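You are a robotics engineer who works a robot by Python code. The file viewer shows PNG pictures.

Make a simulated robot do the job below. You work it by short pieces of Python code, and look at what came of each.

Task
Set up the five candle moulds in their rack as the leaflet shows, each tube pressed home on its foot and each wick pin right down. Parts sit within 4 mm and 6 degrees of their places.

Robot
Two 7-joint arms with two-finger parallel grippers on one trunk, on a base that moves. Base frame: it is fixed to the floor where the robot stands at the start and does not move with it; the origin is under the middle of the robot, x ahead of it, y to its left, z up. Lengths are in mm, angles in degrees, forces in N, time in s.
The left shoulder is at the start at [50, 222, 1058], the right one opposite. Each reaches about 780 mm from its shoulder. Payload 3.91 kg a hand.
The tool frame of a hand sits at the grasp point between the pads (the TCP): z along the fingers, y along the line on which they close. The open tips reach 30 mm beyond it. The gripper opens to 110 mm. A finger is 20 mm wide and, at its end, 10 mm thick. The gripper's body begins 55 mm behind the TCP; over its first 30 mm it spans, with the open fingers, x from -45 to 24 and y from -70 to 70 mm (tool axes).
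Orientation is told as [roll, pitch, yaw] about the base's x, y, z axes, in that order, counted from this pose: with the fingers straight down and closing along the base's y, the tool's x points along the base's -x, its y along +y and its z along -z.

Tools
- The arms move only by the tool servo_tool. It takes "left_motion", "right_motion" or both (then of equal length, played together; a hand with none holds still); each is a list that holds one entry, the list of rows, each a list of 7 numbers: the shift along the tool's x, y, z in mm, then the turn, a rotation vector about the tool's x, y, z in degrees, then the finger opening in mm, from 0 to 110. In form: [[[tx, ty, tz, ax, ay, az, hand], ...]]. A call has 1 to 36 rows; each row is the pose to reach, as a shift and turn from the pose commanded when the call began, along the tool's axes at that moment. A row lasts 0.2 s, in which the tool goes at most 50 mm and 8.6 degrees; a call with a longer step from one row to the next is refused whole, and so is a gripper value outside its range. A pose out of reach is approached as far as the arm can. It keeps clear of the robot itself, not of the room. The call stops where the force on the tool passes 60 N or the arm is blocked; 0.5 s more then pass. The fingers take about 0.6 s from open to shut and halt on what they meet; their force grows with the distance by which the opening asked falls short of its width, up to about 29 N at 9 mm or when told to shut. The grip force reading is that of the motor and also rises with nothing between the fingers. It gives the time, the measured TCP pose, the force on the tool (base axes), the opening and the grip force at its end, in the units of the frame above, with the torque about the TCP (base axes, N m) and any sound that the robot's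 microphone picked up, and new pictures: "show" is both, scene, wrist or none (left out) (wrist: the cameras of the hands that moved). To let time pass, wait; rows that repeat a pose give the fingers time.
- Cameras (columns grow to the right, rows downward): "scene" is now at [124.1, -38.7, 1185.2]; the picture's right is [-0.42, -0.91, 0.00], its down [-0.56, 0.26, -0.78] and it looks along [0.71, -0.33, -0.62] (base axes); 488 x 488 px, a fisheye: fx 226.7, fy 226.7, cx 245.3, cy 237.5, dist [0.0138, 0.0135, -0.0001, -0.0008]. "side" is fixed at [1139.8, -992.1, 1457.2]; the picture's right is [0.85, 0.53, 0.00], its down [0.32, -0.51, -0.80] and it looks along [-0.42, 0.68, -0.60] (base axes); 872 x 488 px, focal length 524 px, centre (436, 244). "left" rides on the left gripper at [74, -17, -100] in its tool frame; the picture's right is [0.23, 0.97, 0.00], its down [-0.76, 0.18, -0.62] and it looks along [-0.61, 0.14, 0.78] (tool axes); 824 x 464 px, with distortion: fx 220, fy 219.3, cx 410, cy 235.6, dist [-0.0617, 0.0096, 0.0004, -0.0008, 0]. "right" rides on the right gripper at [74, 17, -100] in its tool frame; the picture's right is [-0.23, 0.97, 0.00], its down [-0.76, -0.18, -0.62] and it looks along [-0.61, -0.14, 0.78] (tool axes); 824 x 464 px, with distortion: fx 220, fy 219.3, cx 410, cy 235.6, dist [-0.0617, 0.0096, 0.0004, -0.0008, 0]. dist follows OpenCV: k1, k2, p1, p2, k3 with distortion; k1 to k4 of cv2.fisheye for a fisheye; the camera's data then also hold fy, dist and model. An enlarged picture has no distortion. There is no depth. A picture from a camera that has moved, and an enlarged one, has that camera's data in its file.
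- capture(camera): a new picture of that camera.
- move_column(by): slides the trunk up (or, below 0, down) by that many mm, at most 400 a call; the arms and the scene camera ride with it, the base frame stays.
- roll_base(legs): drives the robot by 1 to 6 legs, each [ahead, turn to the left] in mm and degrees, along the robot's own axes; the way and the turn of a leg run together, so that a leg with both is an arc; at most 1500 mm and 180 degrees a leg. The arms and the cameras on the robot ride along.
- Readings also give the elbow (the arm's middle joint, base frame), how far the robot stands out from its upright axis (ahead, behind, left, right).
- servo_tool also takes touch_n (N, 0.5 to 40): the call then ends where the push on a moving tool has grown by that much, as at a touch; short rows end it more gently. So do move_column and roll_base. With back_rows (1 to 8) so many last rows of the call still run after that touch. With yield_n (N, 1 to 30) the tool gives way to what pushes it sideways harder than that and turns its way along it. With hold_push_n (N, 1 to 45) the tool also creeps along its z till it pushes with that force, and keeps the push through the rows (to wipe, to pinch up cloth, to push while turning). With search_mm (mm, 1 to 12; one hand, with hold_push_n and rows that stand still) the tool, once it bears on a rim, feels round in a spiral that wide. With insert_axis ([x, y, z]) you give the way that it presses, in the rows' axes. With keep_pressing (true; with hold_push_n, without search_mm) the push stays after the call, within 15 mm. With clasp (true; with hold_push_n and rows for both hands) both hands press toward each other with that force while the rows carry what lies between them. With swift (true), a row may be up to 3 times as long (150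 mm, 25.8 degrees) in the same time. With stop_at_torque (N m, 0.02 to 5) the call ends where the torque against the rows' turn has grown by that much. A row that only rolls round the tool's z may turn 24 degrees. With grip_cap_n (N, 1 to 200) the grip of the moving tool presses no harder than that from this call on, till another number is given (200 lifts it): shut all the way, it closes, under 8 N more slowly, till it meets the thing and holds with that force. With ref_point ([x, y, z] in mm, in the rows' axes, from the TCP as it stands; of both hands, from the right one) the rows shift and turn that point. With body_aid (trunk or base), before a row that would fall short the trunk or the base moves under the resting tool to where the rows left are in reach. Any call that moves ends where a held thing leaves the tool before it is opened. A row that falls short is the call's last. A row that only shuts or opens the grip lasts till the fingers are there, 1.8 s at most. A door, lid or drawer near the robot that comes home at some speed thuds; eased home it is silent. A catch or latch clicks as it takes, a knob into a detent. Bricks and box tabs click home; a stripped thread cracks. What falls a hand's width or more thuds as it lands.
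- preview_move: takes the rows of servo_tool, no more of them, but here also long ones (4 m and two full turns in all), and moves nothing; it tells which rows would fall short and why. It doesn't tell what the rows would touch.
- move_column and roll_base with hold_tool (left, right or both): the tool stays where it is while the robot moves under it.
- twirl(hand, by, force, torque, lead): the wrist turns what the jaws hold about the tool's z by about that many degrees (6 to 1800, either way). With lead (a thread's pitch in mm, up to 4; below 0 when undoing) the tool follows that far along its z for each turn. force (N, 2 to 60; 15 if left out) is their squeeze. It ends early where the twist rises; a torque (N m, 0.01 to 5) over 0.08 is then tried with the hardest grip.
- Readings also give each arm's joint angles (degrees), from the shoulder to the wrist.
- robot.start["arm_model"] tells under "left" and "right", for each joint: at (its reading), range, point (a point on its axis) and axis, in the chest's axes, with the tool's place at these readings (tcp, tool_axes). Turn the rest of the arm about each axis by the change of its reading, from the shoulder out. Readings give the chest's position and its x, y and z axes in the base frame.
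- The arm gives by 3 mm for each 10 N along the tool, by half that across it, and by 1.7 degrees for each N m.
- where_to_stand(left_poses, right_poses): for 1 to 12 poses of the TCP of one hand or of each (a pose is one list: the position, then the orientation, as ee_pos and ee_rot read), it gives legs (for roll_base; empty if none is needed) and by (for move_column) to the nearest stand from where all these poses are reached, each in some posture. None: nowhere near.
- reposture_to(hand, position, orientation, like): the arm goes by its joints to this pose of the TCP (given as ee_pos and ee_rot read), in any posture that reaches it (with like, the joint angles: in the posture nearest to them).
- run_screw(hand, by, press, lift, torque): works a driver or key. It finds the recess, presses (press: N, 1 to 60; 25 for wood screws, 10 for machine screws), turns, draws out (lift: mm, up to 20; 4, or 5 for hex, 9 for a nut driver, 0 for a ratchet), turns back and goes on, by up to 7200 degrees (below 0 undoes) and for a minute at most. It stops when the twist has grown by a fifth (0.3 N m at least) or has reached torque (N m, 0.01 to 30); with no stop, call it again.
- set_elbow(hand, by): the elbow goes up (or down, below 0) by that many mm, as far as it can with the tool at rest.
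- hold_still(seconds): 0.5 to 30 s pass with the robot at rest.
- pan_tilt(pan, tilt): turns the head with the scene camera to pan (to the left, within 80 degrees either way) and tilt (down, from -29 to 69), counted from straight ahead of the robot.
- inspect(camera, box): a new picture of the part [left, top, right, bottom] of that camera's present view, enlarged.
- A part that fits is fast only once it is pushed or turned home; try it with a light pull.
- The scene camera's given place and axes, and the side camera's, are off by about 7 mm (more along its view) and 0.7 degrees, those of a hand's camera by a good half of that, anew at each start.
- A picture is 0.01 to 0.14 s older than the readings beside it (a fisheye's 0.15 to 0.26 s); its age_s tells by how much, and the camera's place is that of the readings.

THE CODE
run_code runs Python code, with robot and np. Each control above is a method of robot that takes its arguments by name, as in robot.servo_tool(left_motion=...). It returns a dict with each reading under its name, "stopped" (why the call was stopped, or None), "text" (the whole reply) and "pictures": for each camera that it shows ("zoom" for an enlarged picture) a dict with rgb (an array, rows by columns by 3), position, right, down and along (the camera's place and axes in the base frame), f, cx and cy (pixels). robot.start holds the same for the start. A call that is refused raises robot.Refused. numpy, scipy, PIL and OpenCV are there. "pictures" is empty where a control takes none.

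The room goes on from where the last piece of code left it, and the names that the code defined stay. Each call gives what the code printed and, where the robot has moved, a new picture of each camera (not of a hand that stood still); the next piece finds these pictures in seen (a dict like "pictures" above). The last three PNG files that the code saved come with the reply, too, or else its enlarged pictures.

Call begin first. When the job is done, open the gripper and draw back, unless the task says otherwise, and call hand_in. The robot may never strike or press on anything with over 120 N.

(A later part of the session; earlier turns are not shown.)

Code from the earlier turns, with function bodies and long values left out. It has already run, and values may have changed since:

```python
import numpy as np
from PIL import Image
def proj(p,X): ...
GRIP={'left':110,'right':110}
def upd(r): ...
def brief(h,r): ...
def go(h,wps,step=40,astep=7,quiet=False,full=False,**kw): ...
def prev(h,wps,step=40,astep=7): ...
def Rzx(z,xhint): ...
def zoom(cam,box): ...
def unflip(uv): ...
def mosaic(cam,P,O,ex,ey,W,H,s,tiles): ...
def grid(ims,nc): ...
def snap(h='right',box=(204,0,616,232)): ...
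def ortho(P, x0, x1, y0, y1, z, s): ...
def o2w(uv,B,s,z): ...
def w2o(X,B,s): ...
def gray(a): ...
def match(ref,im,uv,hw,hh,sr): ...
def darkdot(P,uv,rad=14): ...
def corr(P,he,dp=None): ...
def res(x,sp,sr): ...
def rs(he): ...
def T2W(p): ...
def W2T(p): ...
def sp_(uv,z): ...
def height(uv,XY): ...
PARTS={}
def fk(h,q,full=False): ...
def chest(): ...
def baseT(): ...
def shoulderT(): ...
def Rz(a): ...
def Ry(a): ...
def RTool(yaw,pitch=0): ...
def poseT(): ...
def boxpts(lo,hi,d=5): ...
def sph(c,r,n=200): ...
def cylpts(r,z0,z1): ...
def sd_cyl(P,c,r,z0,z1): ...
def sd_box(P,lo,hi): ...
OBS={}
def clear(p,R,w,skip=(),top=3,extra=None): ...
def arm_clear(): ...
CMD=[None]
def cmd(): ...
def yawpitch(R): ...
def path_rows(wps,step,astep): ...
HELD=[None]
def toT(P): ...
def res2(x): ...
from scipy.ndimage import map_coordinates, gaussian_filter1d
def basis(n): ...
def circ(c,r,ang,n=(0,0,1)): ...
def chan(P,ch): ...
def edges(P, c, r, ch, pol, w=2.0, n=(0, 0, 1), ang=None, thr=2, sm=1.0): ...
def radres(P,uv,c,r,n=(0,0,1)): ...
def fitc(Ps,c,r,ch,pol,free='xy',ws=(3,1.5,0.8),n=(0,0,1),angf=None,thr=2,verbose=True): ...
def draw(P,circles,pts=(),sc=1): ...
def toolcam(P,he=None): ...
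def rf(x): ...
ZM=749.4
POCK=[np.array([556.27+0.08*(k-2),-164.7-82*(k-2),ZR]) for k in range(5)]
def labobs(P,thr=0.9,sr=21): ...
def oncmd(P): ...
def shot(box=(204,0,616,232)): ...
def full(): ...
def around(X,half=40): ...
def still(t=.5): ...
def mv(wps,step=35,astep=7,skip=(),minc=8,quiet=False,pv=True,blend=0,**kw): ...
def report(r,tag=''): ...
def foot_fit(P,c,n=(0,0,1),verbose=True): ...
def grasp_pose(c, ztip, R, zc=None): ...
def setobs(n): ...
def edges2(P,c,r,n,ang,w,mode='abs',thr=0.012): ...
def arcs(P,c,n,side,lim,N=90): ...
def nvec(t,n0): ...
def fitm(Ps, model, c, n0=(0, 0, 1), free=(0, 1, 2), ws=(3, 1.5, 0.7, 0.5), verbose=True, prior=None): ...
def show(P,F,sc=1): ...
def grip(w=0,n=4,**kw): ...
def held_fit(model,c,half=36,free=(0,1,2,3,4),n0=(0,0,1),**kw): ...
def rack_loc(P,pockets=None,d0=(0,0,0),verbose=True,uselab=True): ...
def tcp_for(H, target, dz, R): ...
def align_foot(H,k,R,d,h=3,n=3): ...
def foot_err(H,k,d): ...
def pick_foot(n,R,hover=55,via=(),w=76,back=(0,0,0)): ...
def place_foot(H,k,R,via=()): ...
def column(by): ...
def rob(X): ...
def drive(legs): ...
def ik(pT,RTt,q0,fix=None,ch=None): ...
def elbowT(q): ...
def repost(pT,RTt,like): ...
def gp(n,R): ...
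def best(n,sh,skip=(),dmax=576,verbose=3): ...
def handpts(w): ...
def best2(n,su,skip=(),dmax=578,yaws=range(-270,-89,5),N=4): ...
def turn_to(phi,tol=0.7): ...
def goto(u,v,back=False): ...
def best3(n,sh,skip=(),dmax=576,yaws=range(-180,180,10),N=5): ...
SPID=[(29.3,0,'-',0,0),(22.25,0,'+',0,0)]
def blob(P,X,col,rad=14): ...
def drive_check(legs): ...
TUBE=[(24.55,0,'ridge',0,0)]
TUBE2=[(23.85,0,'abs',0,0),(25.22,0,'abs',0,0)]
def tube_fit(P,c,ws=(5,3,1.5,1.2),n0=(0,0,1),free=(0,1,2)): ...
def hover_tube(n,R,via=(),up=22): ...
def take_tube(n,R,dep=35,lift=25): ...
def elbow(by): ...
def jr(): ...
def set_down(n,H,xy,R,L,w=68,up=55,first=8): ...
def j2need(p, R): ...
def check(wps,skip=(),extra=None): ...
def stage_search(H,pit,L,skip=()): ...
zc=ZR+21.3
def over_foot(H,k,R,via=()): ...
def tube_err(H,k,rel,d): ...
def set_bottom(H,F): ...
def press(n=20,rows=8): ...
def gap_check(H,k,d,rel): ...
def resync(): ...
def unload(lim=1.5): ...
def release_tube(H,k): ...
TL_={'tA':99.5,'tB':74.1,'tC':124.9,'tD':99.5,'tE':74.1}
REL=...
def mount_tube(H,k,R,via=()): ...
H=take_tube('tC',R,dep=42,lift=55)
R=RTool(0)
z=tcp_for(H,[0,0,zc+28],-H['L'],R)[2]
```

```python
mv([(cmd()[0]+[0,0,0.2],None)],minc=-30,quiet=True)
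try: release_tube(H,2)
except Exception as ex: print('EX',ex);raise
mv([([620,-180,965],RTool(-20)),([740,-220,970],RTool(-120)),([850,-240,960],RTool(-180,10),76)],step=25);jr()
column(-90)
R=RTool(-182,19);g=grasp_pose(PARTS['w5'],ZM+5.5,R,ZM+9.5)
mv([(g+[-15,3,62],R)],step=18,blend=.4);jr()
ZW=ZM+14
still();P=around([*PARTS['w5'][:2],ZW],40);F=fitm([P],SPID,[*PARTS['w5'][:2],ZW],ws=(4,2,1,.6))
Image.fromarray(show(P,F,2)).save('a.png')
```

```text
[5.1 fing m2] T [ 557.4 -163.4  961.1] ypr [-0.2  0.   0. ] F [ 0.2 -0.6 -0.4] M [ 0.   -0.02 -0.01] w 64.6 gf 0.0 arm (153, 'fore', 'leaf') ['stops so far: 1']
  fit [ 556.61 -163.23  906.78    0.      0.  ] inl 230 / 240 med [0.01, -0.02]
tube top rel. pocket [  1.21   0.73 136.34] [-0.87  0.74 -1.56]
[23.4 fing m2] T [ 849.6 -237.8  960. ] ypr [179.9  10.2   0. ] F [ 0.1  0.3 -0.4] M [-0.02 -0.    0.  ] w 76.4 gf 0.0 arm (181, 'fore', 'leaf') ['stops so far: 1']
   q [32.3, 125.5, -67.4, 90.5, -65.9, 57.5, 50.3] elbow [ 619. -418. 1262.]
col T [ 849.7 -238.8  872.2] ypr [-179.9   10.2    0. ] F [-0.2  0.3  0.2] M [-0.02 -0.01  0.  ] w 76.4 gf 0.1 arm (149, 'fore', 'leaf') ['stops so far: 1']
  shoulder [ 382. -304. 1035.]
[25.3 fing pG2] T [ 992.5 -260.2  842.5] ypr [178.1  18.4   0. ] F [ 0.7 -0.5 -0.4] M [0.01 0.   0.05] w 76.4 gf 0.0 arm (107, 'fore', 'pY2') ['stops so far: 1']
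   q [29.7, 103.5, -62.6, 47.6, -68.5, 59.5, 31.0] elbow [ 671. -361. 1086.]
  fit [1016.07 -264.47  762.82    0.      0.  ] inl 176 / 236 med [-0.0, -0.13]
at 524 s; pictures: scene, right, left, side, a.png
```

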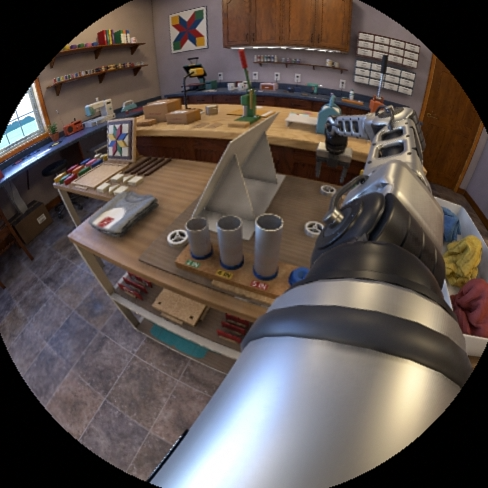

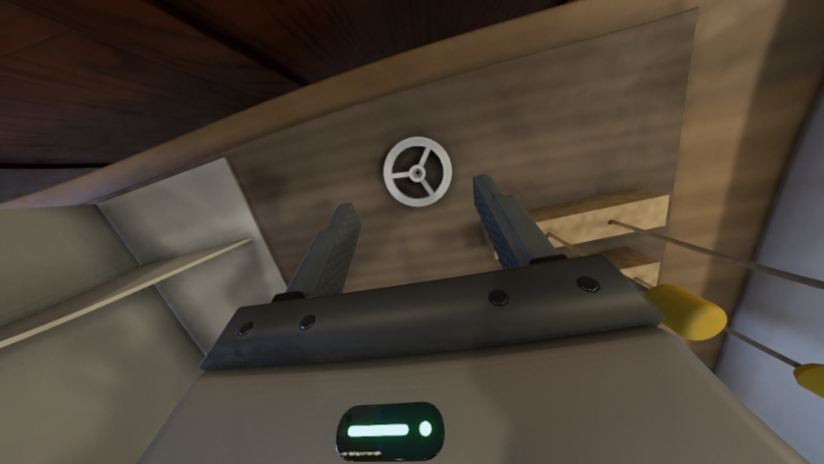

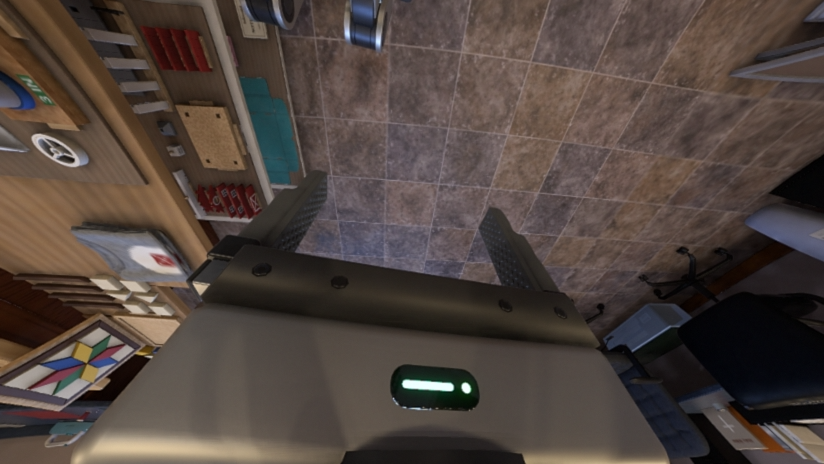

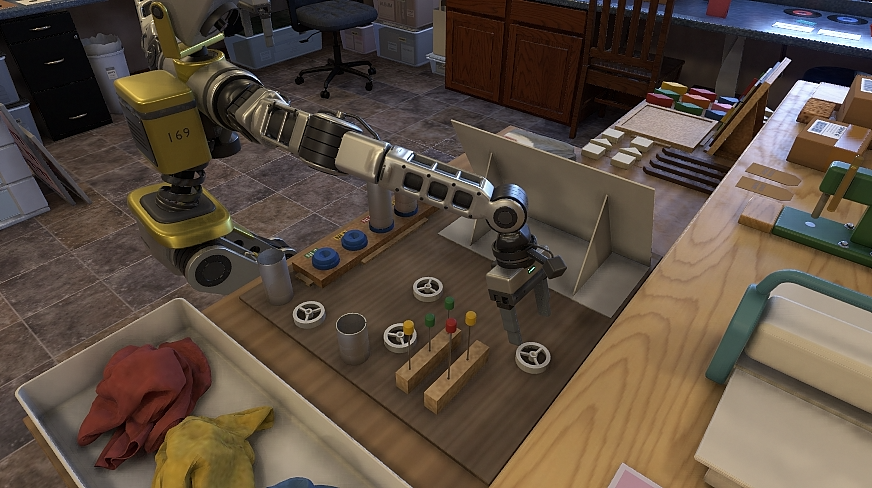

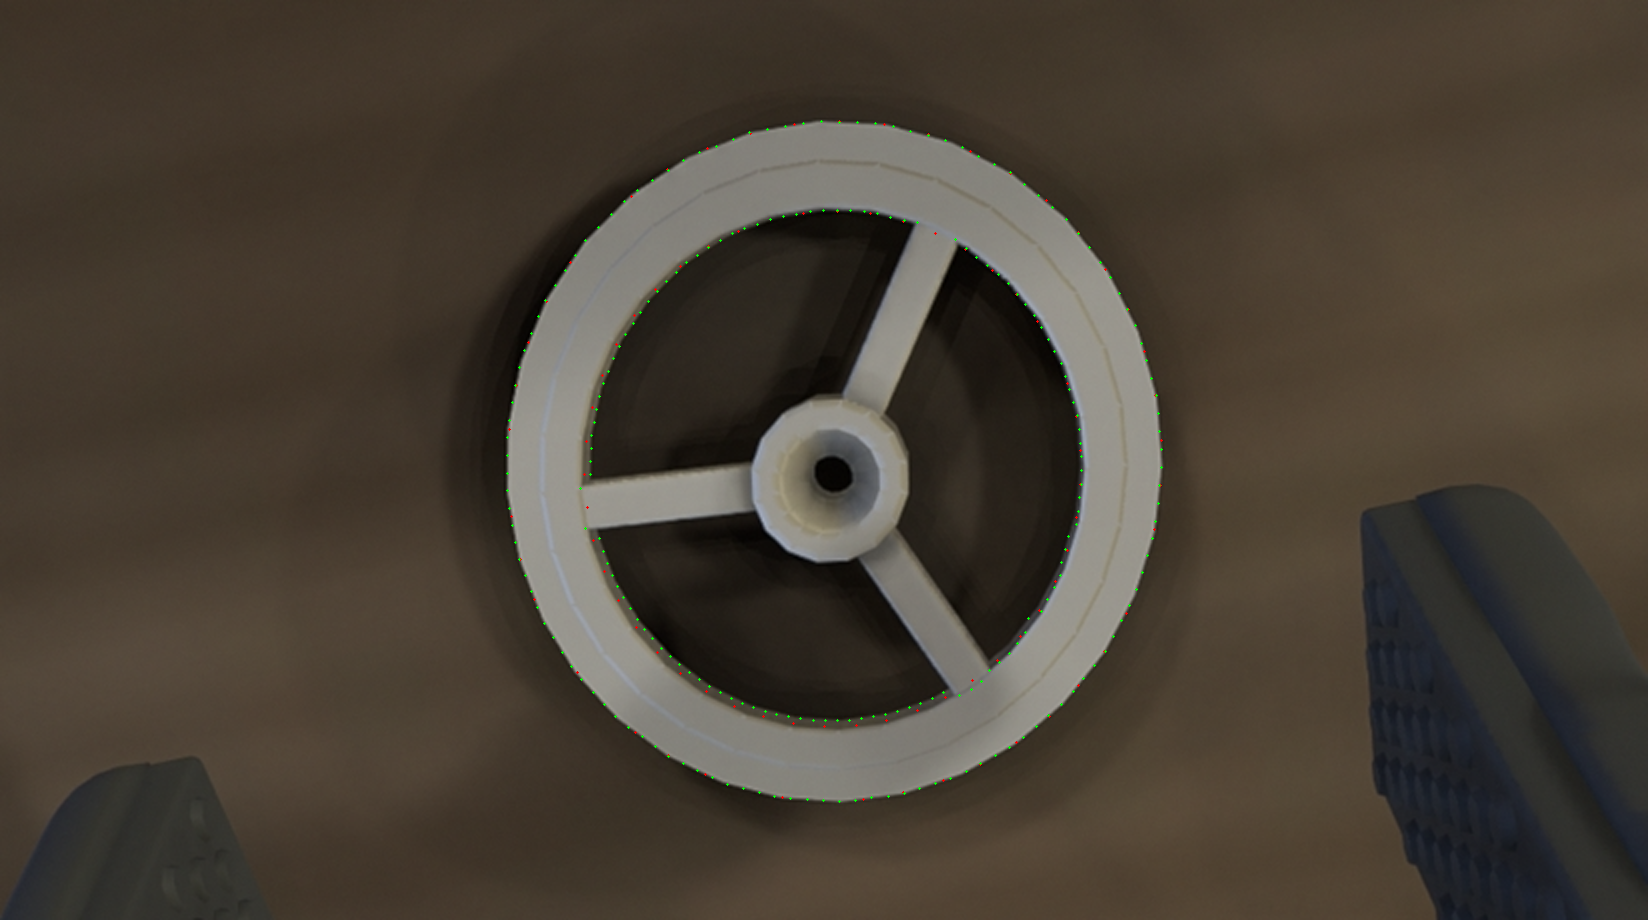

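```python
def column(by):
    p,R=cmd();c=min(clear(p+[0,0,by*t],R,GRIP['right'],(),1,HELD[0])[0] for t in(.25,.5,.75,1))
    if by<0 and (c[0]<12 or arm_clear()[0]+by<15): raise Exception(f'column clearance {c} {arm_clear()}')
    r=upd(robot.move_column(by=float(by)));CMD[0]=None;report(r,'col');print('  shoulder',shoulderT().round(0));return r
SPID=[(29.3,0,'abs',-1,120),(22.25,0,'abs',1,100)]
def spid_fit(P,c,ws=(4,2,1,.6),free=(0,1,2),n0=(0,0,1)):
    F=fitm([P],[(29.3,0,'-',0,0),(22.25,0,'+',0,0)],c,ws=ws,verbose=False,n0=n0)
    F=fitm([P],[(29.3,0,'abs',0,0),(22.25,0,'abs',0,0)],F['c'],ws=(.5,.4),free=free,n0=n0)
    ang=np.linspace(0,2*np.pi,360,endpoint=False);g=P['rgb'].mean(2).astype(float);ph=[]
    prof=np.zeros(360)
    for r_ in np.arange(13,20,1.):
        uv=proj(P,circ(F['c']-.3*F['n'],r_,ang,F['n']));v=map_coordinates(g,[uv[:,1],uv[:,0]],order=1);prof+=v
    prof=np.clip(prof-np.median(prof),0,None);prof=(prof>.45*np.percentile(prof,96))*1.0
    F['spoke']=(np.degrees(np.angle((prof*np.exp(3j*ang)).sum()))/3)%120;print('  spoke',F['spoke'].round(1),'cover',prof.sum())
    return F
F=spid_fit(P,F['c']);c=F['c'];PARTS['w5'][:2]=c[:2];setobs('w5')
g=grasp_pose(c,c[2]-14+5.5,R,c[2]-4.5)
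mv([(g+[-3,0,22],R,74)],step=8,skip=('w5',),minc=6)
r=mv([(g,R)],step=4,minc=1,touch_n=5);assert not r['stopped'];jr()
r=grip();assert 55<r['right_width']<61
del OBS['w5'];off=np.array([-10,5,55])
mv([(g+off,R)],step=10,minc=1)
def held_spid(c):
    still();P=around(c,38);F=spid_fit(P,c,ws=(3,1.5,.8),free=(0,1,2,3,4));p,R=cmd()
    H=dict(F,ct=R.T@(F['c']-p),nt=R.T@F['n'],P=P,st=R.T@[np.cos(np.radians(F['spoke'])),np.sin(np.radians(F['spoke'])),0]);print('  held',H['ct'],H['nt'])
    HELD[0]=np.concatenate([circ(H['ct']+z*H['nt'],29.4,np.linspace(0,6.28,24),H['nt']) for z in(0,-14)]);return H
H=held_spid(c+off)
t=tcp_for(H,[820,-190,ZM+50],-14,R)
mv([([930,-205,t[2]],R),(t,R)],step=16);jr()
set_down('w5',H,(820,-190),R,14,w=74,up=55);jr()
```

```text
fit [1016.04 -264.46  763.05    0.      0.  ] inl 220 / 239 med [-0.04, 0.12]
  spoke 82.3 cover 43.0
[23.9 fing table] T [1005.2 -263.7  804.4] ypr [178.1  18.9  -0.1] F [-0.3 -0.4 -0.5] M [-0.02  0.03 -0.01] w 74.0 gf 0.1 arm (74, 'fore', 'pY2') ['stops so far: 1']
[1.9 fing table] T [1008.5 -263.6  782.2] ypr [178.1  18.8  -0.1] F [0.4 0.5 0. ] M [ 0.   -0.01 -0.05] w 74.0 gf 0.0 arm (60, 'fore', 'pY2') ['stops so far: 1']
   q [29.4, 92.5, -64.8, 33.6, -66.1, 55.7, 24.2] elbow [ 677. -337. 1034.]
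[-9.1 fing w5] T [1008.  -263.6  782.1] ypr [178.1  18.8   0. ] F [ 0.3 -0.4 -0.3] M [-0.01 -0.    0.01] w 57.4 gf 28.6 arm (60, 'fore', 'pY2') ['stops so far: 1']
[15.6 fing table] T [ 999.5 -259.2  837.8] ypr [178.1  18.8   0. ] F [-0.2  0.4  0.1] M [-0.01  0.01 -0.02] w 57.4 gf 28.7 arm (103, 'fore', 'pY2') ['stops so far: 1']
  fit [1004.1  -259.39  817.89    1.01   -0.43] inl 199 / 240 med [-0.05, 0.09]
  spoke 81.9 cover 42.0
  held [-0.42  0.   21.03] [ 0.34  0.01 -0.94]
[37.9 held w2] T [ 813.9 -191.3  831.8] ypr [178.1  18.9   0. ] F [-0.4 -0.4 -0.3] M [0.04 0.01 0.02] w 57.4 gf 29.3 arm (96, 'fore', 'leaf') ['stops so far: 1']
   q [24.6, 123.6, -62.3, 104.8, -86.5, 48.1, 79.9] elbow [ 629. -392. 1174.]
[7.4 held table] T [ 814.7 -189.4  790. ] ypr [178.1  18.9   0. ] F [-0.5  0.8 -0.2] M [0.02 0.01 0.01] w 57.4 gf 29.3 arm (103, 'fore', 'leaf') ['stops so far: 1']
[-6.6 held table] T [ 816.4 -189.6  782. ] ypr [178.1  18.9  -0.1] F [-0.7  0.7 -0.4] M [ 0.01  0.   -0.02] w 57.4 gf 28.8 arm (105, 'fore', 'leaf') ['stops so far: 1', "stopped in row 13 (right hand): the force on the tool changed by as much as was asked; the commanded pose now lies on the row's line, as far along as "]
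[14.7 fing table] T [ 815.1 -189.9  837.5] ypr [178.1  18.9  -0.1] F [-0.1 -0.2 -0.1] M [0.01 0.01 0.01] w 74.1 gf 0.0 arm (94, 'fore', 'leaf') ['stops so far: 1']
   q [24.3, 124.1, -61.4, 104.6, -85.4, 48.5, 79.1] elbow [ 626. -394. 1180.]
at 541 s; pictures: scene, right, side, 858_zoom.png
```

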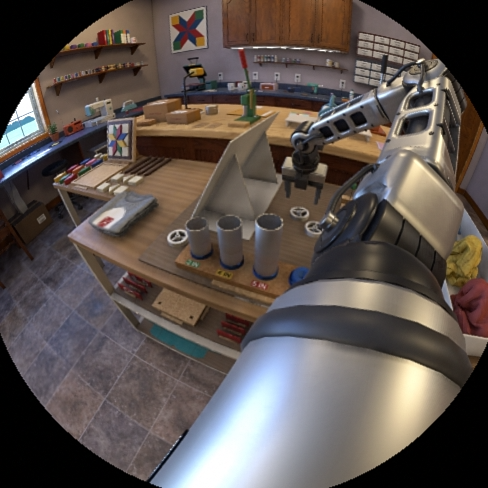

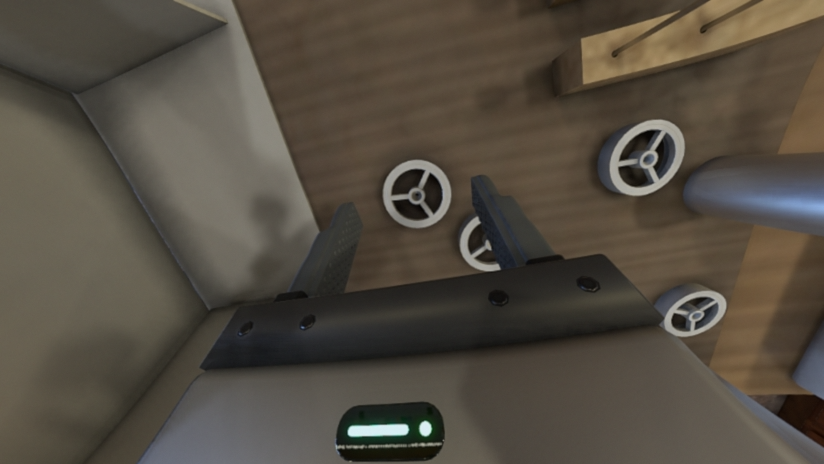

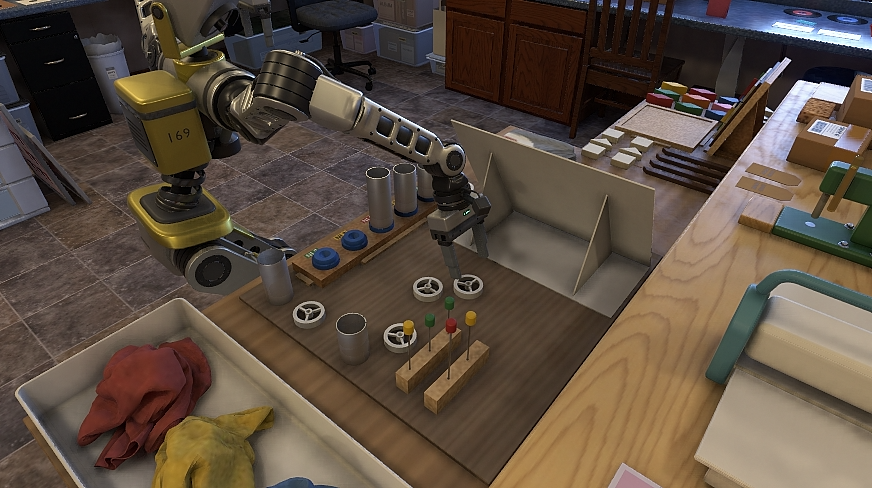

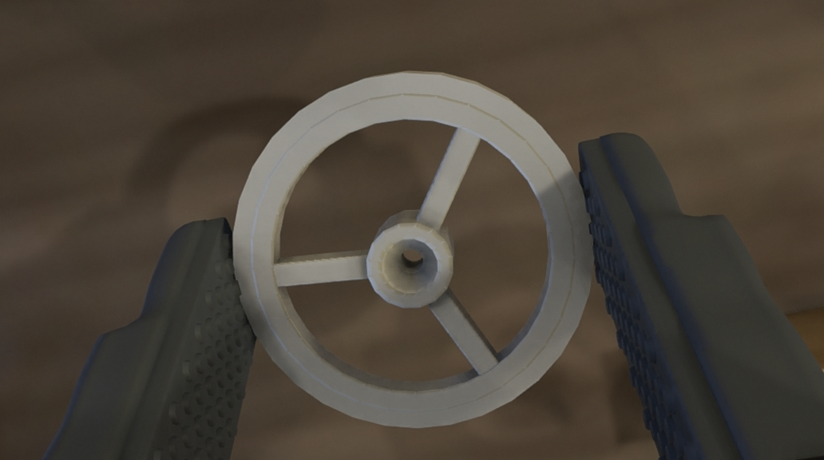

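```python
mv([([800,-205,890],RTool(-160,8))],step=20)
column(110)
mv([([700,-220,1020],RTool(-90),66)],step=25);jr()
print(drive_check([[-290,0]]))
assert drive_check([[-290,0]])[0]>40
r=drive([[-290,0]]);assert not r['stopped']
for n in('tA','tE'):
    for yaw in(-90,-60,-30,0,30): R=RTool(yaw);g=grasp_pose(PARTS[n],ZM+TL_[n]-42,R);print(n,yaw,clear(g,R,66,(n,),1),j2need(g,R))
```

```text
[47.8 fing w5] T [ 799.9 -203.1  891.2] ypr [-160.2    8.     0.1] F [ 1.  -0.2  0.3] M [ 0.01 -0.02 -0.01] w 74.1 gf 0.0 arm (128, 'fore', 'leaf') ['stops so far: 1']
col T [ 800.4 -204.4  999.7] ypr [-160.2    8.     0.1] F [ 0.5 -0.6  0. ] M [-0.02  0.04  0.05] w 74.1 gf 0.1 arm (188, 'fore', 'leaf') ['stops so far: 1']
  shoulder [ 382. -303. 1144.]
[109.3 body leaf] T [ 698.5 -218.  1021.5] ypr [-89.6   0.2   0.2] F [ 0.   0.  -0.7] M [-0.02  0.02  0.02] w 66.3 gf 0.1 arm (209, 'fore', 'leaf') ['stops so far: 1']
   q [48.0, 134.9, -61.4, 118.4, -66.4, 73.6, -20.8] elbow [ 583. -474. 1284.]
(124.7, 'fing', 'm2')
base [ 113.1 -606.    81.5] shoulder [ 340. -589. 1145.] dt 2.2 None
 T [ 657.9 -508.9 1022.3] ypr [-90.3   0.2   0.1] F [ 0.2 -0.4  0.4] M [ 0.04  0.01 -0.01] w 66.3 gf 0.1 arm (266, 'upper', 'tub') ['stops so far: 1']
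tA -90 [(42.8, 'fing', 'w3')] (106, 281)
tA -60 [(44.3, 'fing', 'w3')] (106, 281)
tA -30 [(43.9, 'fing', 'rack')] (106, 281)
tA 0 [(43.4, 'fing', 'rack')] (106, 281)
tA 30 [(43.9, 'fing', 'rack')] (106, 281)
tE -90 [(32.1, 'fing', 'table')] (99, 473)
tE -60 [(18.5, 'fing', 'w4')] (99, 473)
tE -30 [(16.4, 'fing', 'w4')] (99, 473)
tE 0 [(17.9, 'fing', 'w4')] (99, 473)
tE 30 [(32.1, 'fing', 'table')] (99, 473)
at 549 s; pictures: scene, right, left, side
```

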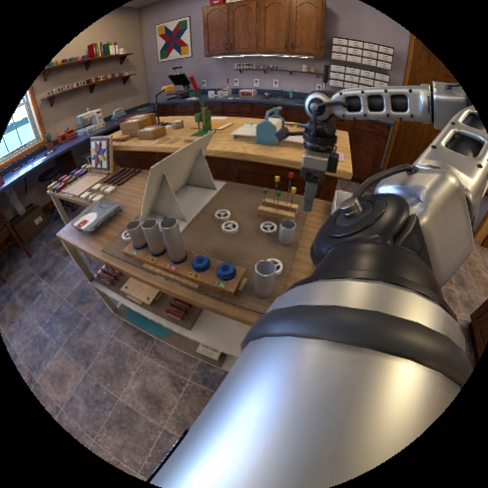

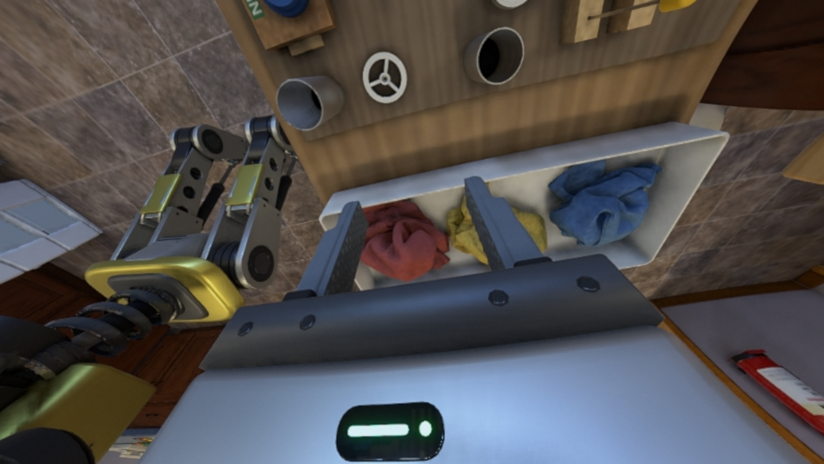

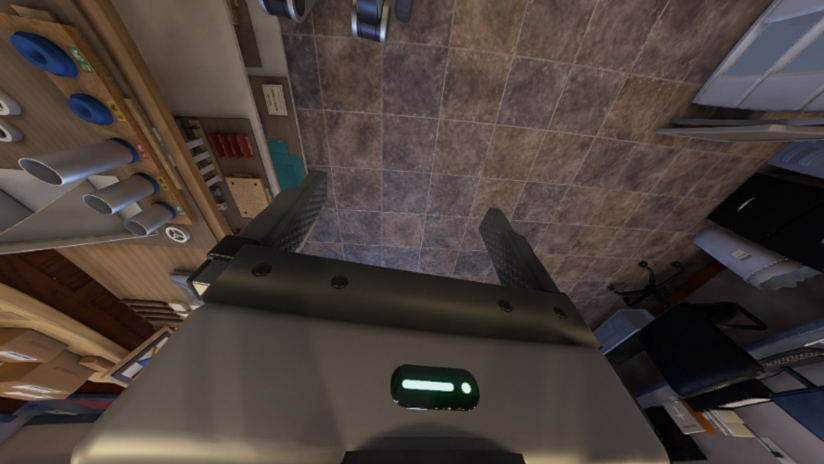

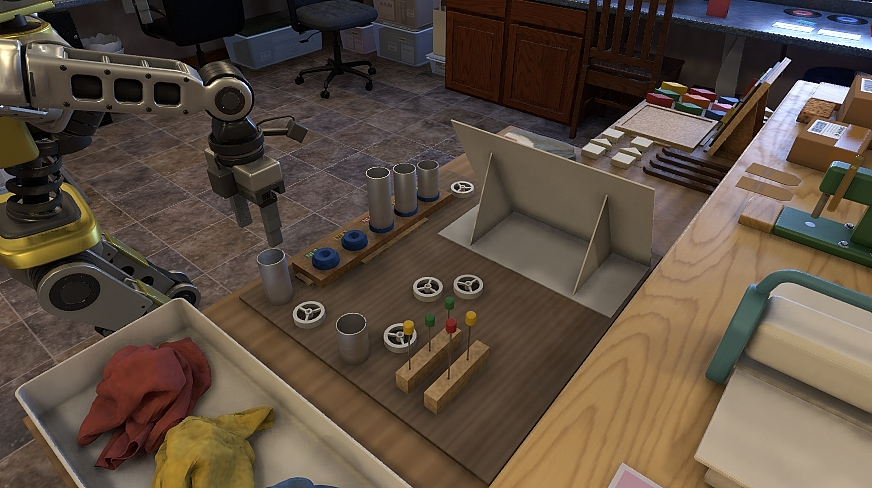

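```python
R=RTool(-20)
c=hover_tube('tA',R,via=[([580,-440,950],R)]);jr()
H=take_tube('tA',R,dep=36,lift=55);jr()
R=RTool(0);z=tcp_for(H,[0,0,zc+28],-H['L'],R)[2]
mount_tube(H,3,R,via=[([552,-430,z],None)])
```

```text
[19.8 fing tA] T [ 549.8 -442.3  900.3] ypr [-20.   -0.2   0.1] F [-0.9 -0.3  1.1] M [0.02 0.   0.  ] w 66.3 gf 0.1 arm (189, 'fore', 'tA') ['stops so far: 1']
  fit [ 547.01 -441.42  852.72    0.      0.  ] inl 135 / 223 med [0.05, -0.22]
   q [41.5, 112.9, -65.7, 134.7, -93.0, 62.7, -52.0] elbow [ 609. -692. 1223.]
[7.5 fing tA] T [ 547.7 -442.1  845.9] ypr [-20.    0.1  -0.2] F [ 0.1 -0.4  0.4] M [-0.03 -0.01  0.05] w 66.3 gf 0.1 arm (134, 'fore', 'tA') ['stops so far: 1']
[-25.5 fing tA] T [ 547.7 -442.   846.1] ypr [-20.    0.1  -0.1] F [ 0.2 -0.1  0.1] M [0.01 0.01 0.02] w 50.4 gf 28.9 arm (134, 'fore', 'tA') ['stops so far: 1']
[80.0 fing rack] T [ 546.5 -442.4  899.9] ypr [-20.    0.1  -0.1] F [-0.6  0.4 -0.5] M [-0.02 -0.02  0.01] w 50.4 gf 28.8 arm (248, 'fore', 'tub') ['stops so far: 1']
  fit [ 546.7  -441.79  908.74    0.      0.  ] inl 121 / 216 med [0.16, -0.11]
[ 0.16 -0.45 -7.01]
   q [43.6, 112.2, -67.6, 134.9, -93.4, 63.6, -51.6] elbow [ 611. -691. 1218.]
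[25.5 held m4] T [ 556.  -247.7  910.4] ypr [-0.2  0.1 -0.3] F [-0.4 -0.2  0.6] M [-0.    0.01 -0.02] w 50.4 gf 28.6 arm (149, 'fore', 'm2') ['stops so far: 1']
   q [53.0, 68.4, -52.3, 99.2, -102.1, 94.8, -72.4] elbow [ 628. -527. 1079.]
  tube bottom vs foot top [ 0.13 -1.29 25.35]
  tube bottom vs foot top [-0.14  0.14  6.62]
  fit [ 556.89 -245.2   798.79    0.      0.  ] inl 47 / 47 med [-0.03]
  bottom dev [1.1  0.98 0.  ]
  tube L 99.5 axis [ 0.01 -0.01 -1.  ]
  tube bottom vs foot top [1.28 1.36 6.72]
  tube bottom vs foot top [ 0.14 -0.11  1.45]
[-4.6 held m3] T [ 555.1 -245.7  877.2] ypr [-0.2  0.1 -0.3] F [0.  0.4 0.3] M [0.02 0.02 0.03] w 50.4 gf 29.2 arm (118, 'fore', 'm2') ['heard: snap', 'stops so far: 1', "stopped in row 16 (right hand): the force on the tool changed by as much as was asked; the commanded pose now lies on the row's line, as far along as "]
  tube bottom vs foot top [-0.17  0.1  -6.39]
press T [ 555.1 -246.   878. ] ypr [-0.3  0.  -0.1] F [-0.5 -3.6 18.8] M [-0.21  0.07  0.  ] w 50.4 gf 29.5 arm (118, 'fore', 'm2') ['stops so far: 1']
  tube bottom vs foot top [-0.06  1.27 -6.98]
  shoulder rel. to tube bottom [(20, np.float64(-0.75)), (19, np.float64(-1.0)), (16, np.float64(-0.5))]
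  unloaded 0.9
[-0.9 held m3] T [ 554.9 -247.2  880. ] ypr [-0.3  0.   0. ] F [ 0.6  1.3 -1.3] M [ 0.14 -0.03  0.01] w 50.4 gf 28.8 arm (120, 'fore', 'm2') ['stops so far: 1']
  tube bottom vs foot top [-0.14  0.33 -4.58]
  shoulder rel. to tube bottom [(21, np.float64(-0.75)), (21, np.float64(-1.0)), (19, np.float64(-0.5))]
[-3.8 held m3] T [ 555.7 -247.3  877.8] ypr [-0.2  0.2  0.1] F [-0.5  0.6 -0.2] M [0.09 0.04 0.  ] w 50.4 gf 28.9 arm (118, 'fore', 'm2') ['stops so far: 1', "stopped in row 8 (right hand): the force on the tool changed by as much as was asked; the commanded pose now lies on the row's line, as far along as t"]
  tube bottom vs foot top [-0.16  0.35 -6.87]
at 580 s; pictures: scene, right, side, b.png, a.png
```

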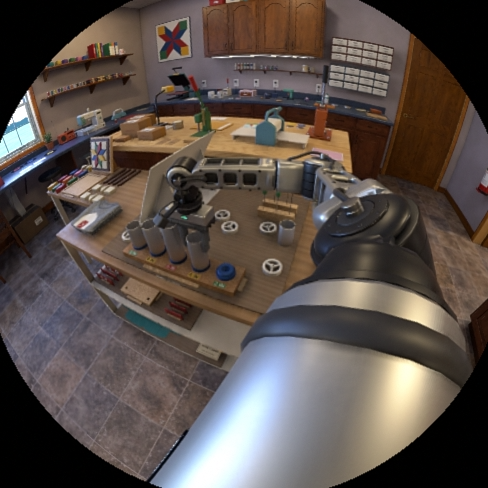

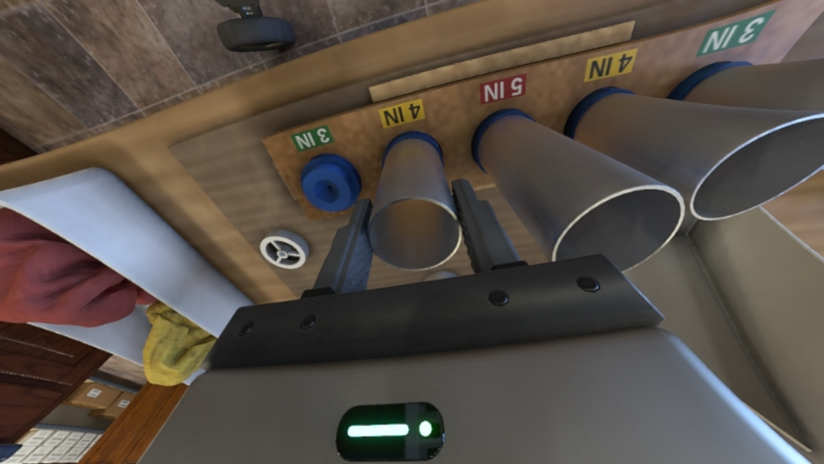

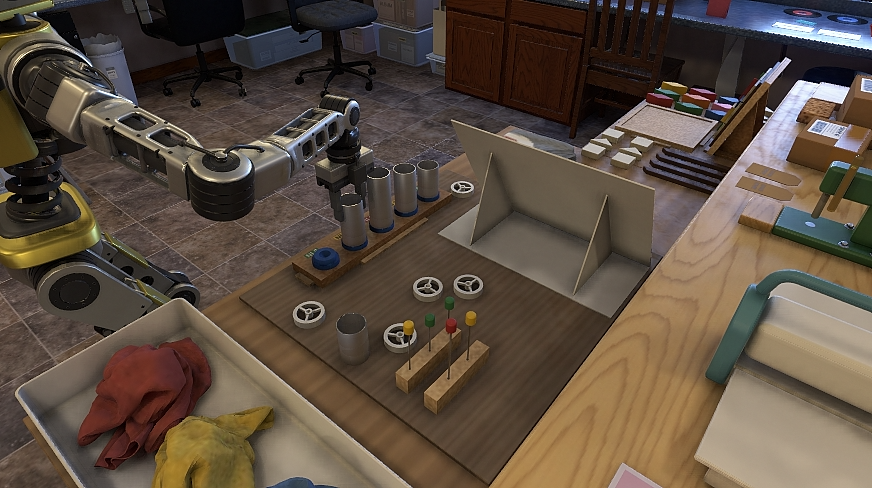

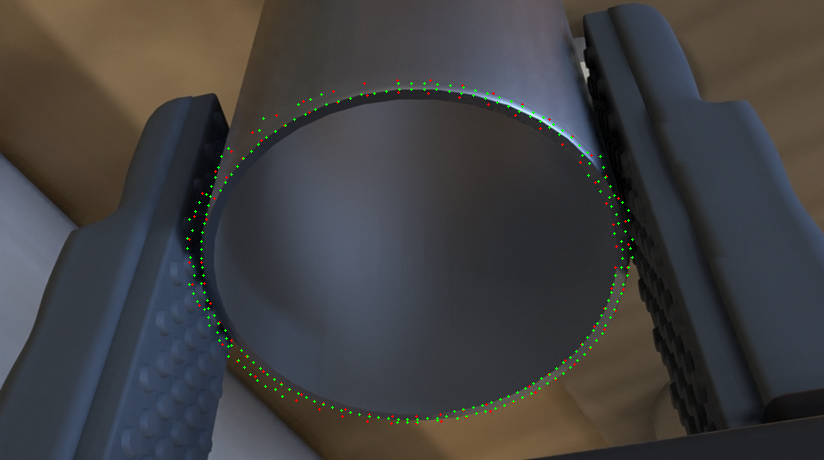

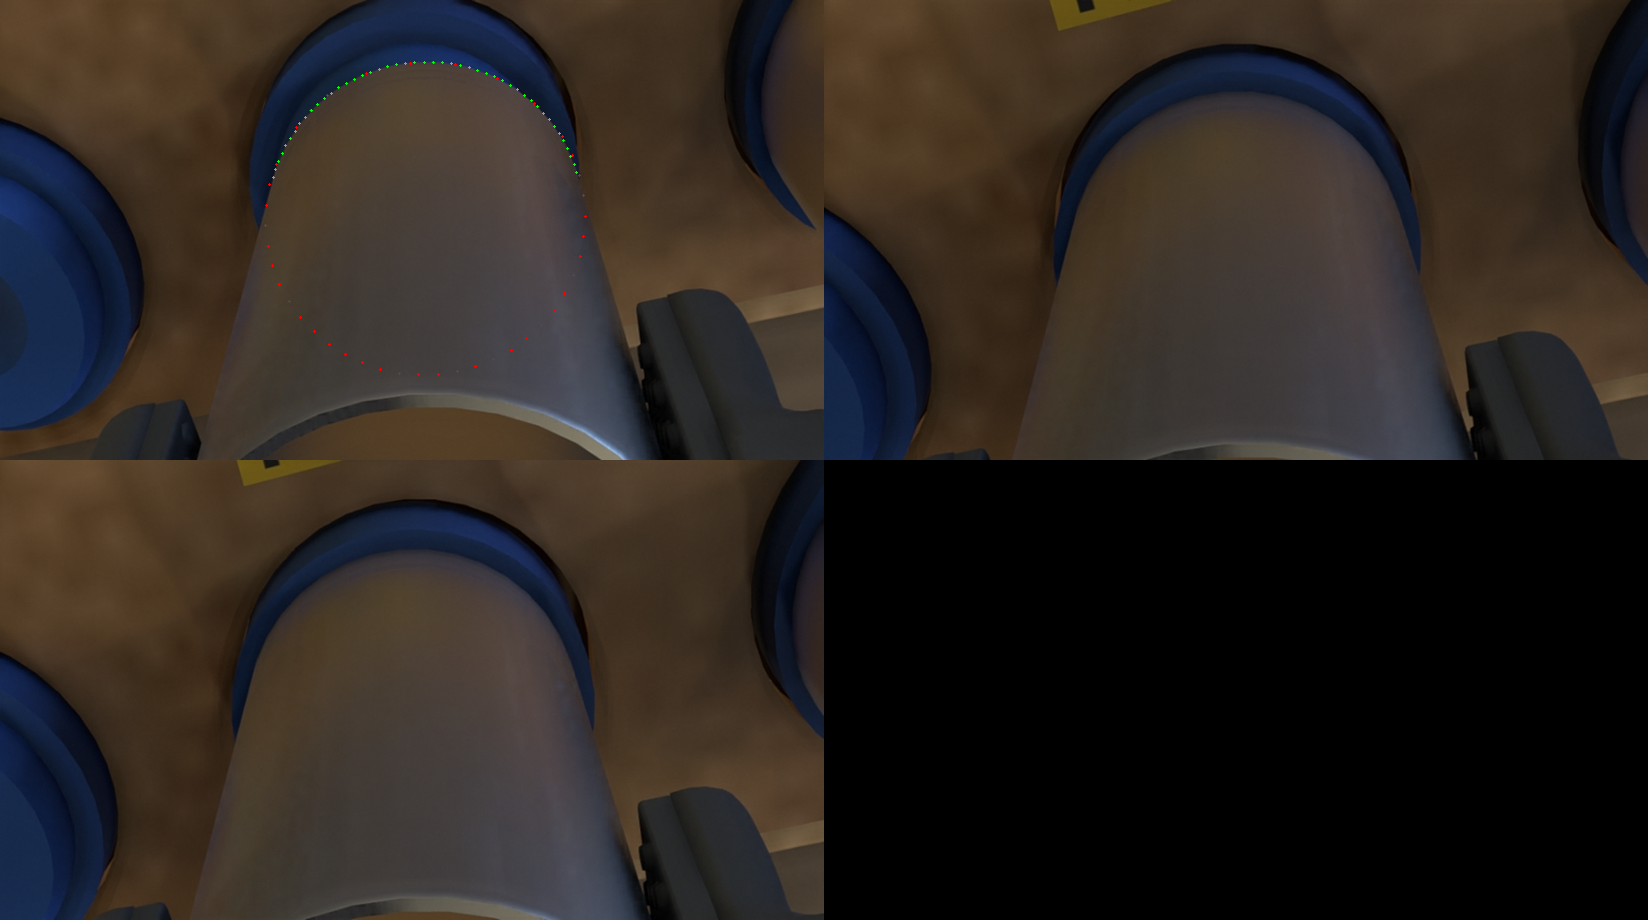

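```python
def tube_fit(P,c,ws=(5,3,1.5,1.2),n0=(0,0,1),free=(0,1,2)):
    c=np.array(c,float);starts=[c]
    try: starts.append(fitm([P],TUBE,c,n0=n0,ws=ws,verbose=False)['c'])
    except Exception: pass
    best=None
    def tr(c0,ws_):
        try: return fitm([P],TUBE2,c0,n0=n0,ws=ws_,free=free,verbose=False)
        except Exception: return dict(inl=0)
    for c0 in starts:
        F=tr(c0,(.6,.5));best=F if best is None or F['inl']>best['inl'] else best
    for it in range(2):
        if best['inl']>205: break
        c0=best['c'];v=(c0-P['position']);v/=abs(v[2]);sc=abs((c0-P['position'])[2])/24.5
        for dzz in(-.7,0,.7):
            for dx,dy in[(0,0),(.7,0),(-.7,0),(0,.7),(0,-.7)]:
                F=tr(c0+v*dzz*sc+[dx,dy,0],(.6,.6));F=tr(F['c'],(.6,.5)) if F['inl'] else F
                if F['inl']>best['inl']: best=F
    print('  tube fit',best['c'].round(2),best['inl']);return best
release_tube(H,3)
R=RTool(-80)
c=hover_tube('tE',R,via=[([580,-290,945],None),([720,-440,930],R)]);jr()
H=take_tube('tE',R,dep=36,lift=50);jr()
```

```text
[5.9 fing m3] T [ 554.5 -247.3  936.2] ypr [-0.2  0.1  0.1] F [-0.1 -0.2 -0.4] M [ 0.01 -0.02 -0.04] w 64.7 gf 0.0 arm (173, 'fore', 'm2') ['stops so far: 1']
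  tube fit [ 557.82 -246.13  882.24] 233
tube top rel. pocket [  1.03  -0.74 110.99] [ 0.44  1.31 -0.75]
[23.0 fing tE] T [ 770.7 -449.5  877.5] ypr [-79.9  -0.4  -0.1] F [-0.4  0.7 -0.8] M [-0.    0.01  0.04] w 65.8 gf 0.1 arm (148, 'fore', 'pY1') ['stops so far: 1']
  tube fit [ 769.74 -450.06  823.24] 240
   q [42.0, 104.2, -70.9, 85.1, -76.0, 64.0, -39.0] elbow [ 626. -665. 1190.]
[7.5 fing tE] T [ 768.9 -451.7  817.5] ypr [-79.9   0.   -0.1] F [-0.5 -0.9  0.2] M [-0.01 -0.   -0.02] w 65.8 gf 0.0 arm (102, 'fore', 'pY1') ['stops so far: 1']
[-25.5 fing tE] T [ 770.3 -450.7  816.1] ypr [-80.   -0.    0.1] F [ 0.3 -1.  -1.4] M [-0.02  0.03  0.01] w 50.4 gf 28.7 arm (103, 'fore', 'pY1') ['stops so far: 1']
[49.8 fing w4] T [ 769.  -450.8  867.8] ypr [-80.    0.1   0.1] F [-0.  -0.7 -0.5] M [ 0.03 -0.01  0.01] w 50.4 gf 29.1 arm (141, 'fore', 'pY1') ['stops so far: 1']
  tube fit [ 769.46 -449.28  874.71] 234
[ 0.81 -0.13 -7.47]
   q [40.2, 103.9, -71.4, 84.9, -75.0, 61.3, -39.5] elbow [ 626. -663. 1189.]
at 595 s; pictures: scene, right, side, a.png, b.png
```

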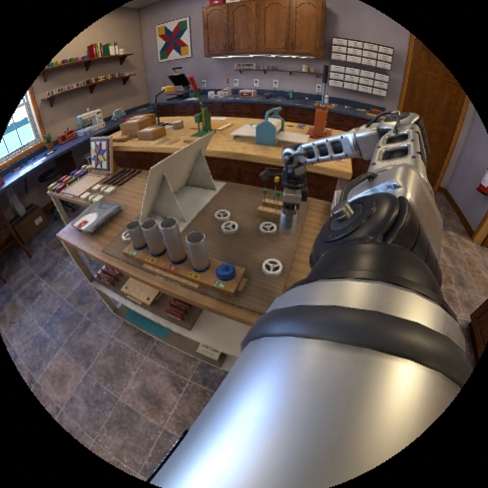

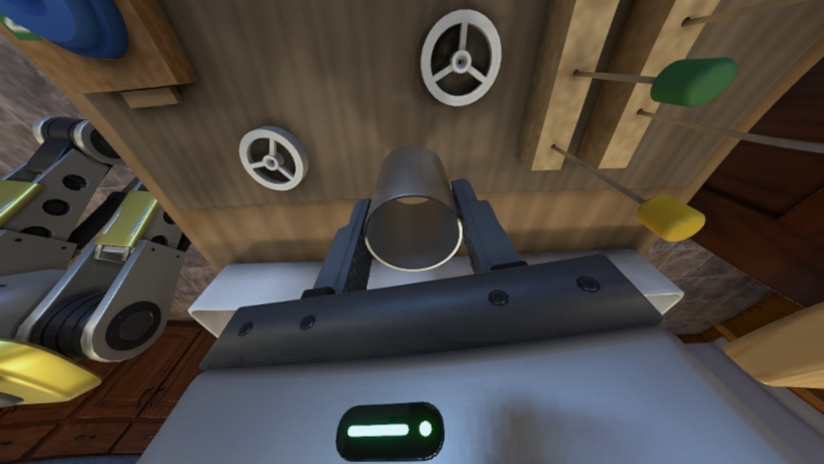

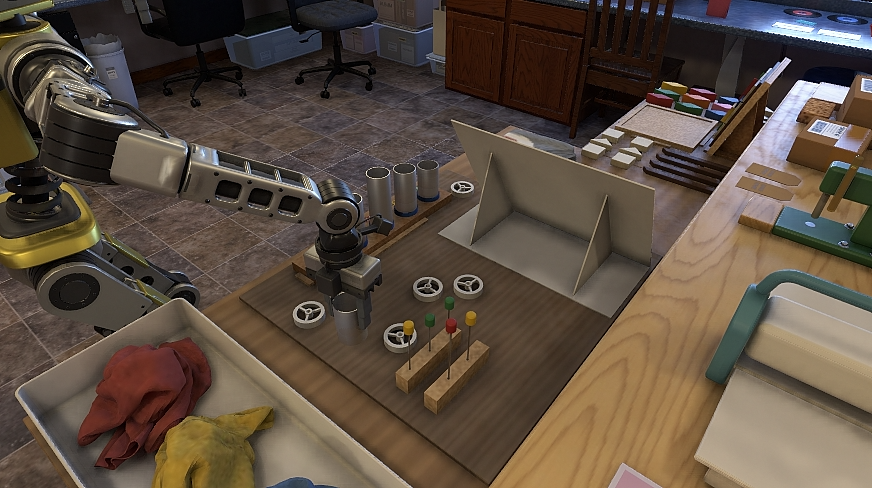

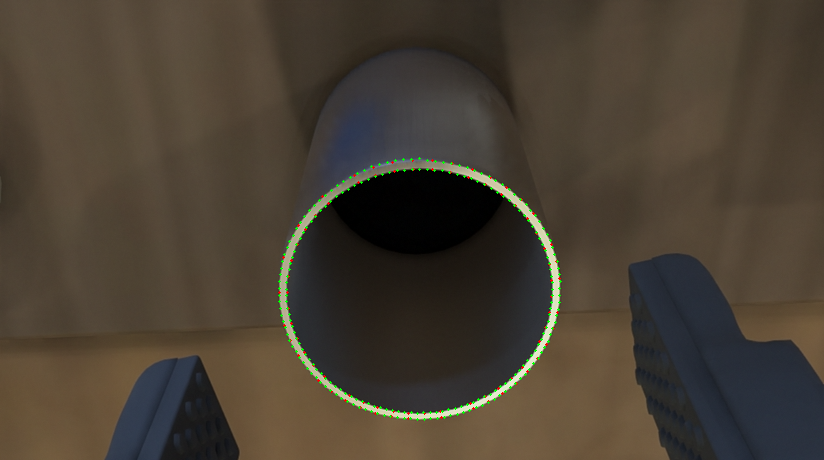

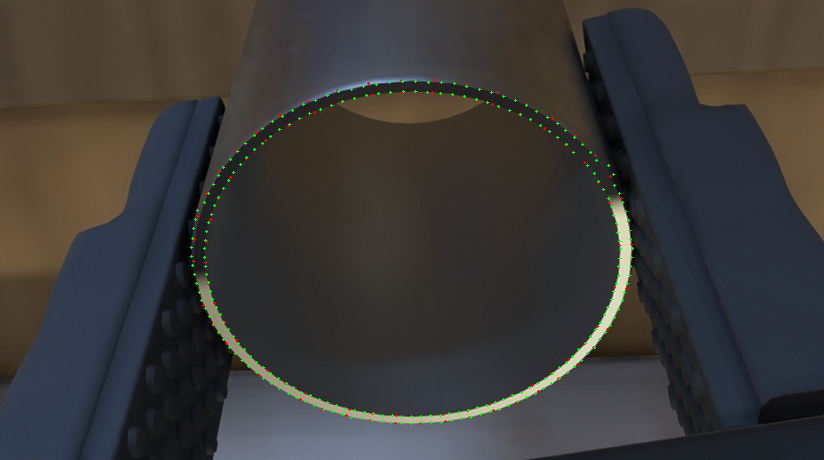

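```python
R=RTool(0);z=tcp_for(H,[0,0,zc+28],-H['L'],R)[2]
mount_tube(H,4,R,via=[([740,-445,z],None),([600,-380,z],R)])
release_tube(H,4)
```

```text
[25.0 held m4] T [ 557.3 -328.   884. ] ypr [-0.2 -0.2  0. ] F [-0.1 -0.2 -0.4] M [0.02 0.01 0.01] w 50.4 gf 29.0 arm (149, 'fore', 'm3') ['stops so far: 1']
   q [44.3, 85.5, -56.5, 115.0, -98.3, 80.6, -69.1] elbow [ 639. -600. 1128.]
  tube bottom vs foot top [ 0.37 -0.72 26.03]
  tube bottom vs foot top [-1.1  -1.46  6.31]
  fit [ 554.82 -327.14  797.9     0.      0.  ] inl 47 / 47 med [-0.0]
  bottom dev [-0.96  0.37  0.  ]
  tube L 74.1 axis [-0.01 -0.   -1.  ]
  tube bottom vs foot top [-2.1  -1.27  6.27]
  tube bottom vs foot top [0.05 0.88 2.07]
[-4.9 held m4] T [ 559.1 -328.2  850. ] ypr [-0.2 -0.2 -0.1] F [-1.  -0.3  0.6] M [ 0.    0.06 -0.01] w 50.4 gf 28.8 arm (115, 'fore', 'm3') ['heard: snap', 'stops so far: 1', "stopped in row 19 (right hand): the force on the tool changed by as much as was asked; the commanded pose now lies on the row's line, as far along as "]
  tube bottom vs foot top [ 0.13  0.45 -9.66]
press T [ 559.1 -327.9  849.8] ypr [-0.2 -0.2 -0.1] F [-0.3 -2.4 20.1] M [-0.21  0.14 -0.01] w 50.4 gf 28.8 arm (115, 'fore', 'm3') ['stops so far: 1']
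  tube bottom vs foot top [ 0.15  0.77 -9.87]
  shoulder rel. to tube bottom [(24, np.float64(-0.75)), (23, np.float64(-1.0)), (20, np.float64(-0.5))]
  unloaded -0.4
[-4.5 held m4] T [ 557.1 -326.6  852.9] ypr [-0.1 -0.2 -0.1] F [-0.5  0.4 -0.3] M [-0.01  0.01  0.01] w 50.4 gf 29.2 arm (117, 'fore', 'm3') ['stops so far: 1']
  tube bottom vs foot top [-0.02  0.52 -6.14]
  shoulder rel. to tube bottom [(24, np.float64(-0.75)), (23, np.float64(-1.0)), (19, np.float64(-0.5))]
[-4.5 held m4] T [ 558.6 -327.6  848.7] ypr [-0.2 -0.2 -0.1] F [ 0.1  0.9 -0.2] M [0.07 0.01 0.  ] w 50.4 gf 28.6 arm (114, 'fore', 'm3') ['stops so far: 1', "stopped in row 8 (right hand): the force on the tool changed by as much as was asked; the commanded pose now lies on the row's line, as far along as t"]
  tube bottom vs foot top [ 0.08  0.45 -9.52]
[5.7 fing m4] T [ 558.3 -326.7  912.1] ypr [-0.2 -0.2 -0.1] F [-0.2 -0.  -0.1] M [0.02 0.01 0.01] w 64.9 gf 0.1 arm (173, 'fore', 'm3') ['stops so far: 1']
  tube fit [ 558.52 -328.72  855.78] 228
tube top rel. pocket [ 0.69  0.54 85.58] [ 1.4  -0.56 -1.8 ]
at 620 s; pictures: scene, right, side, a.png
```

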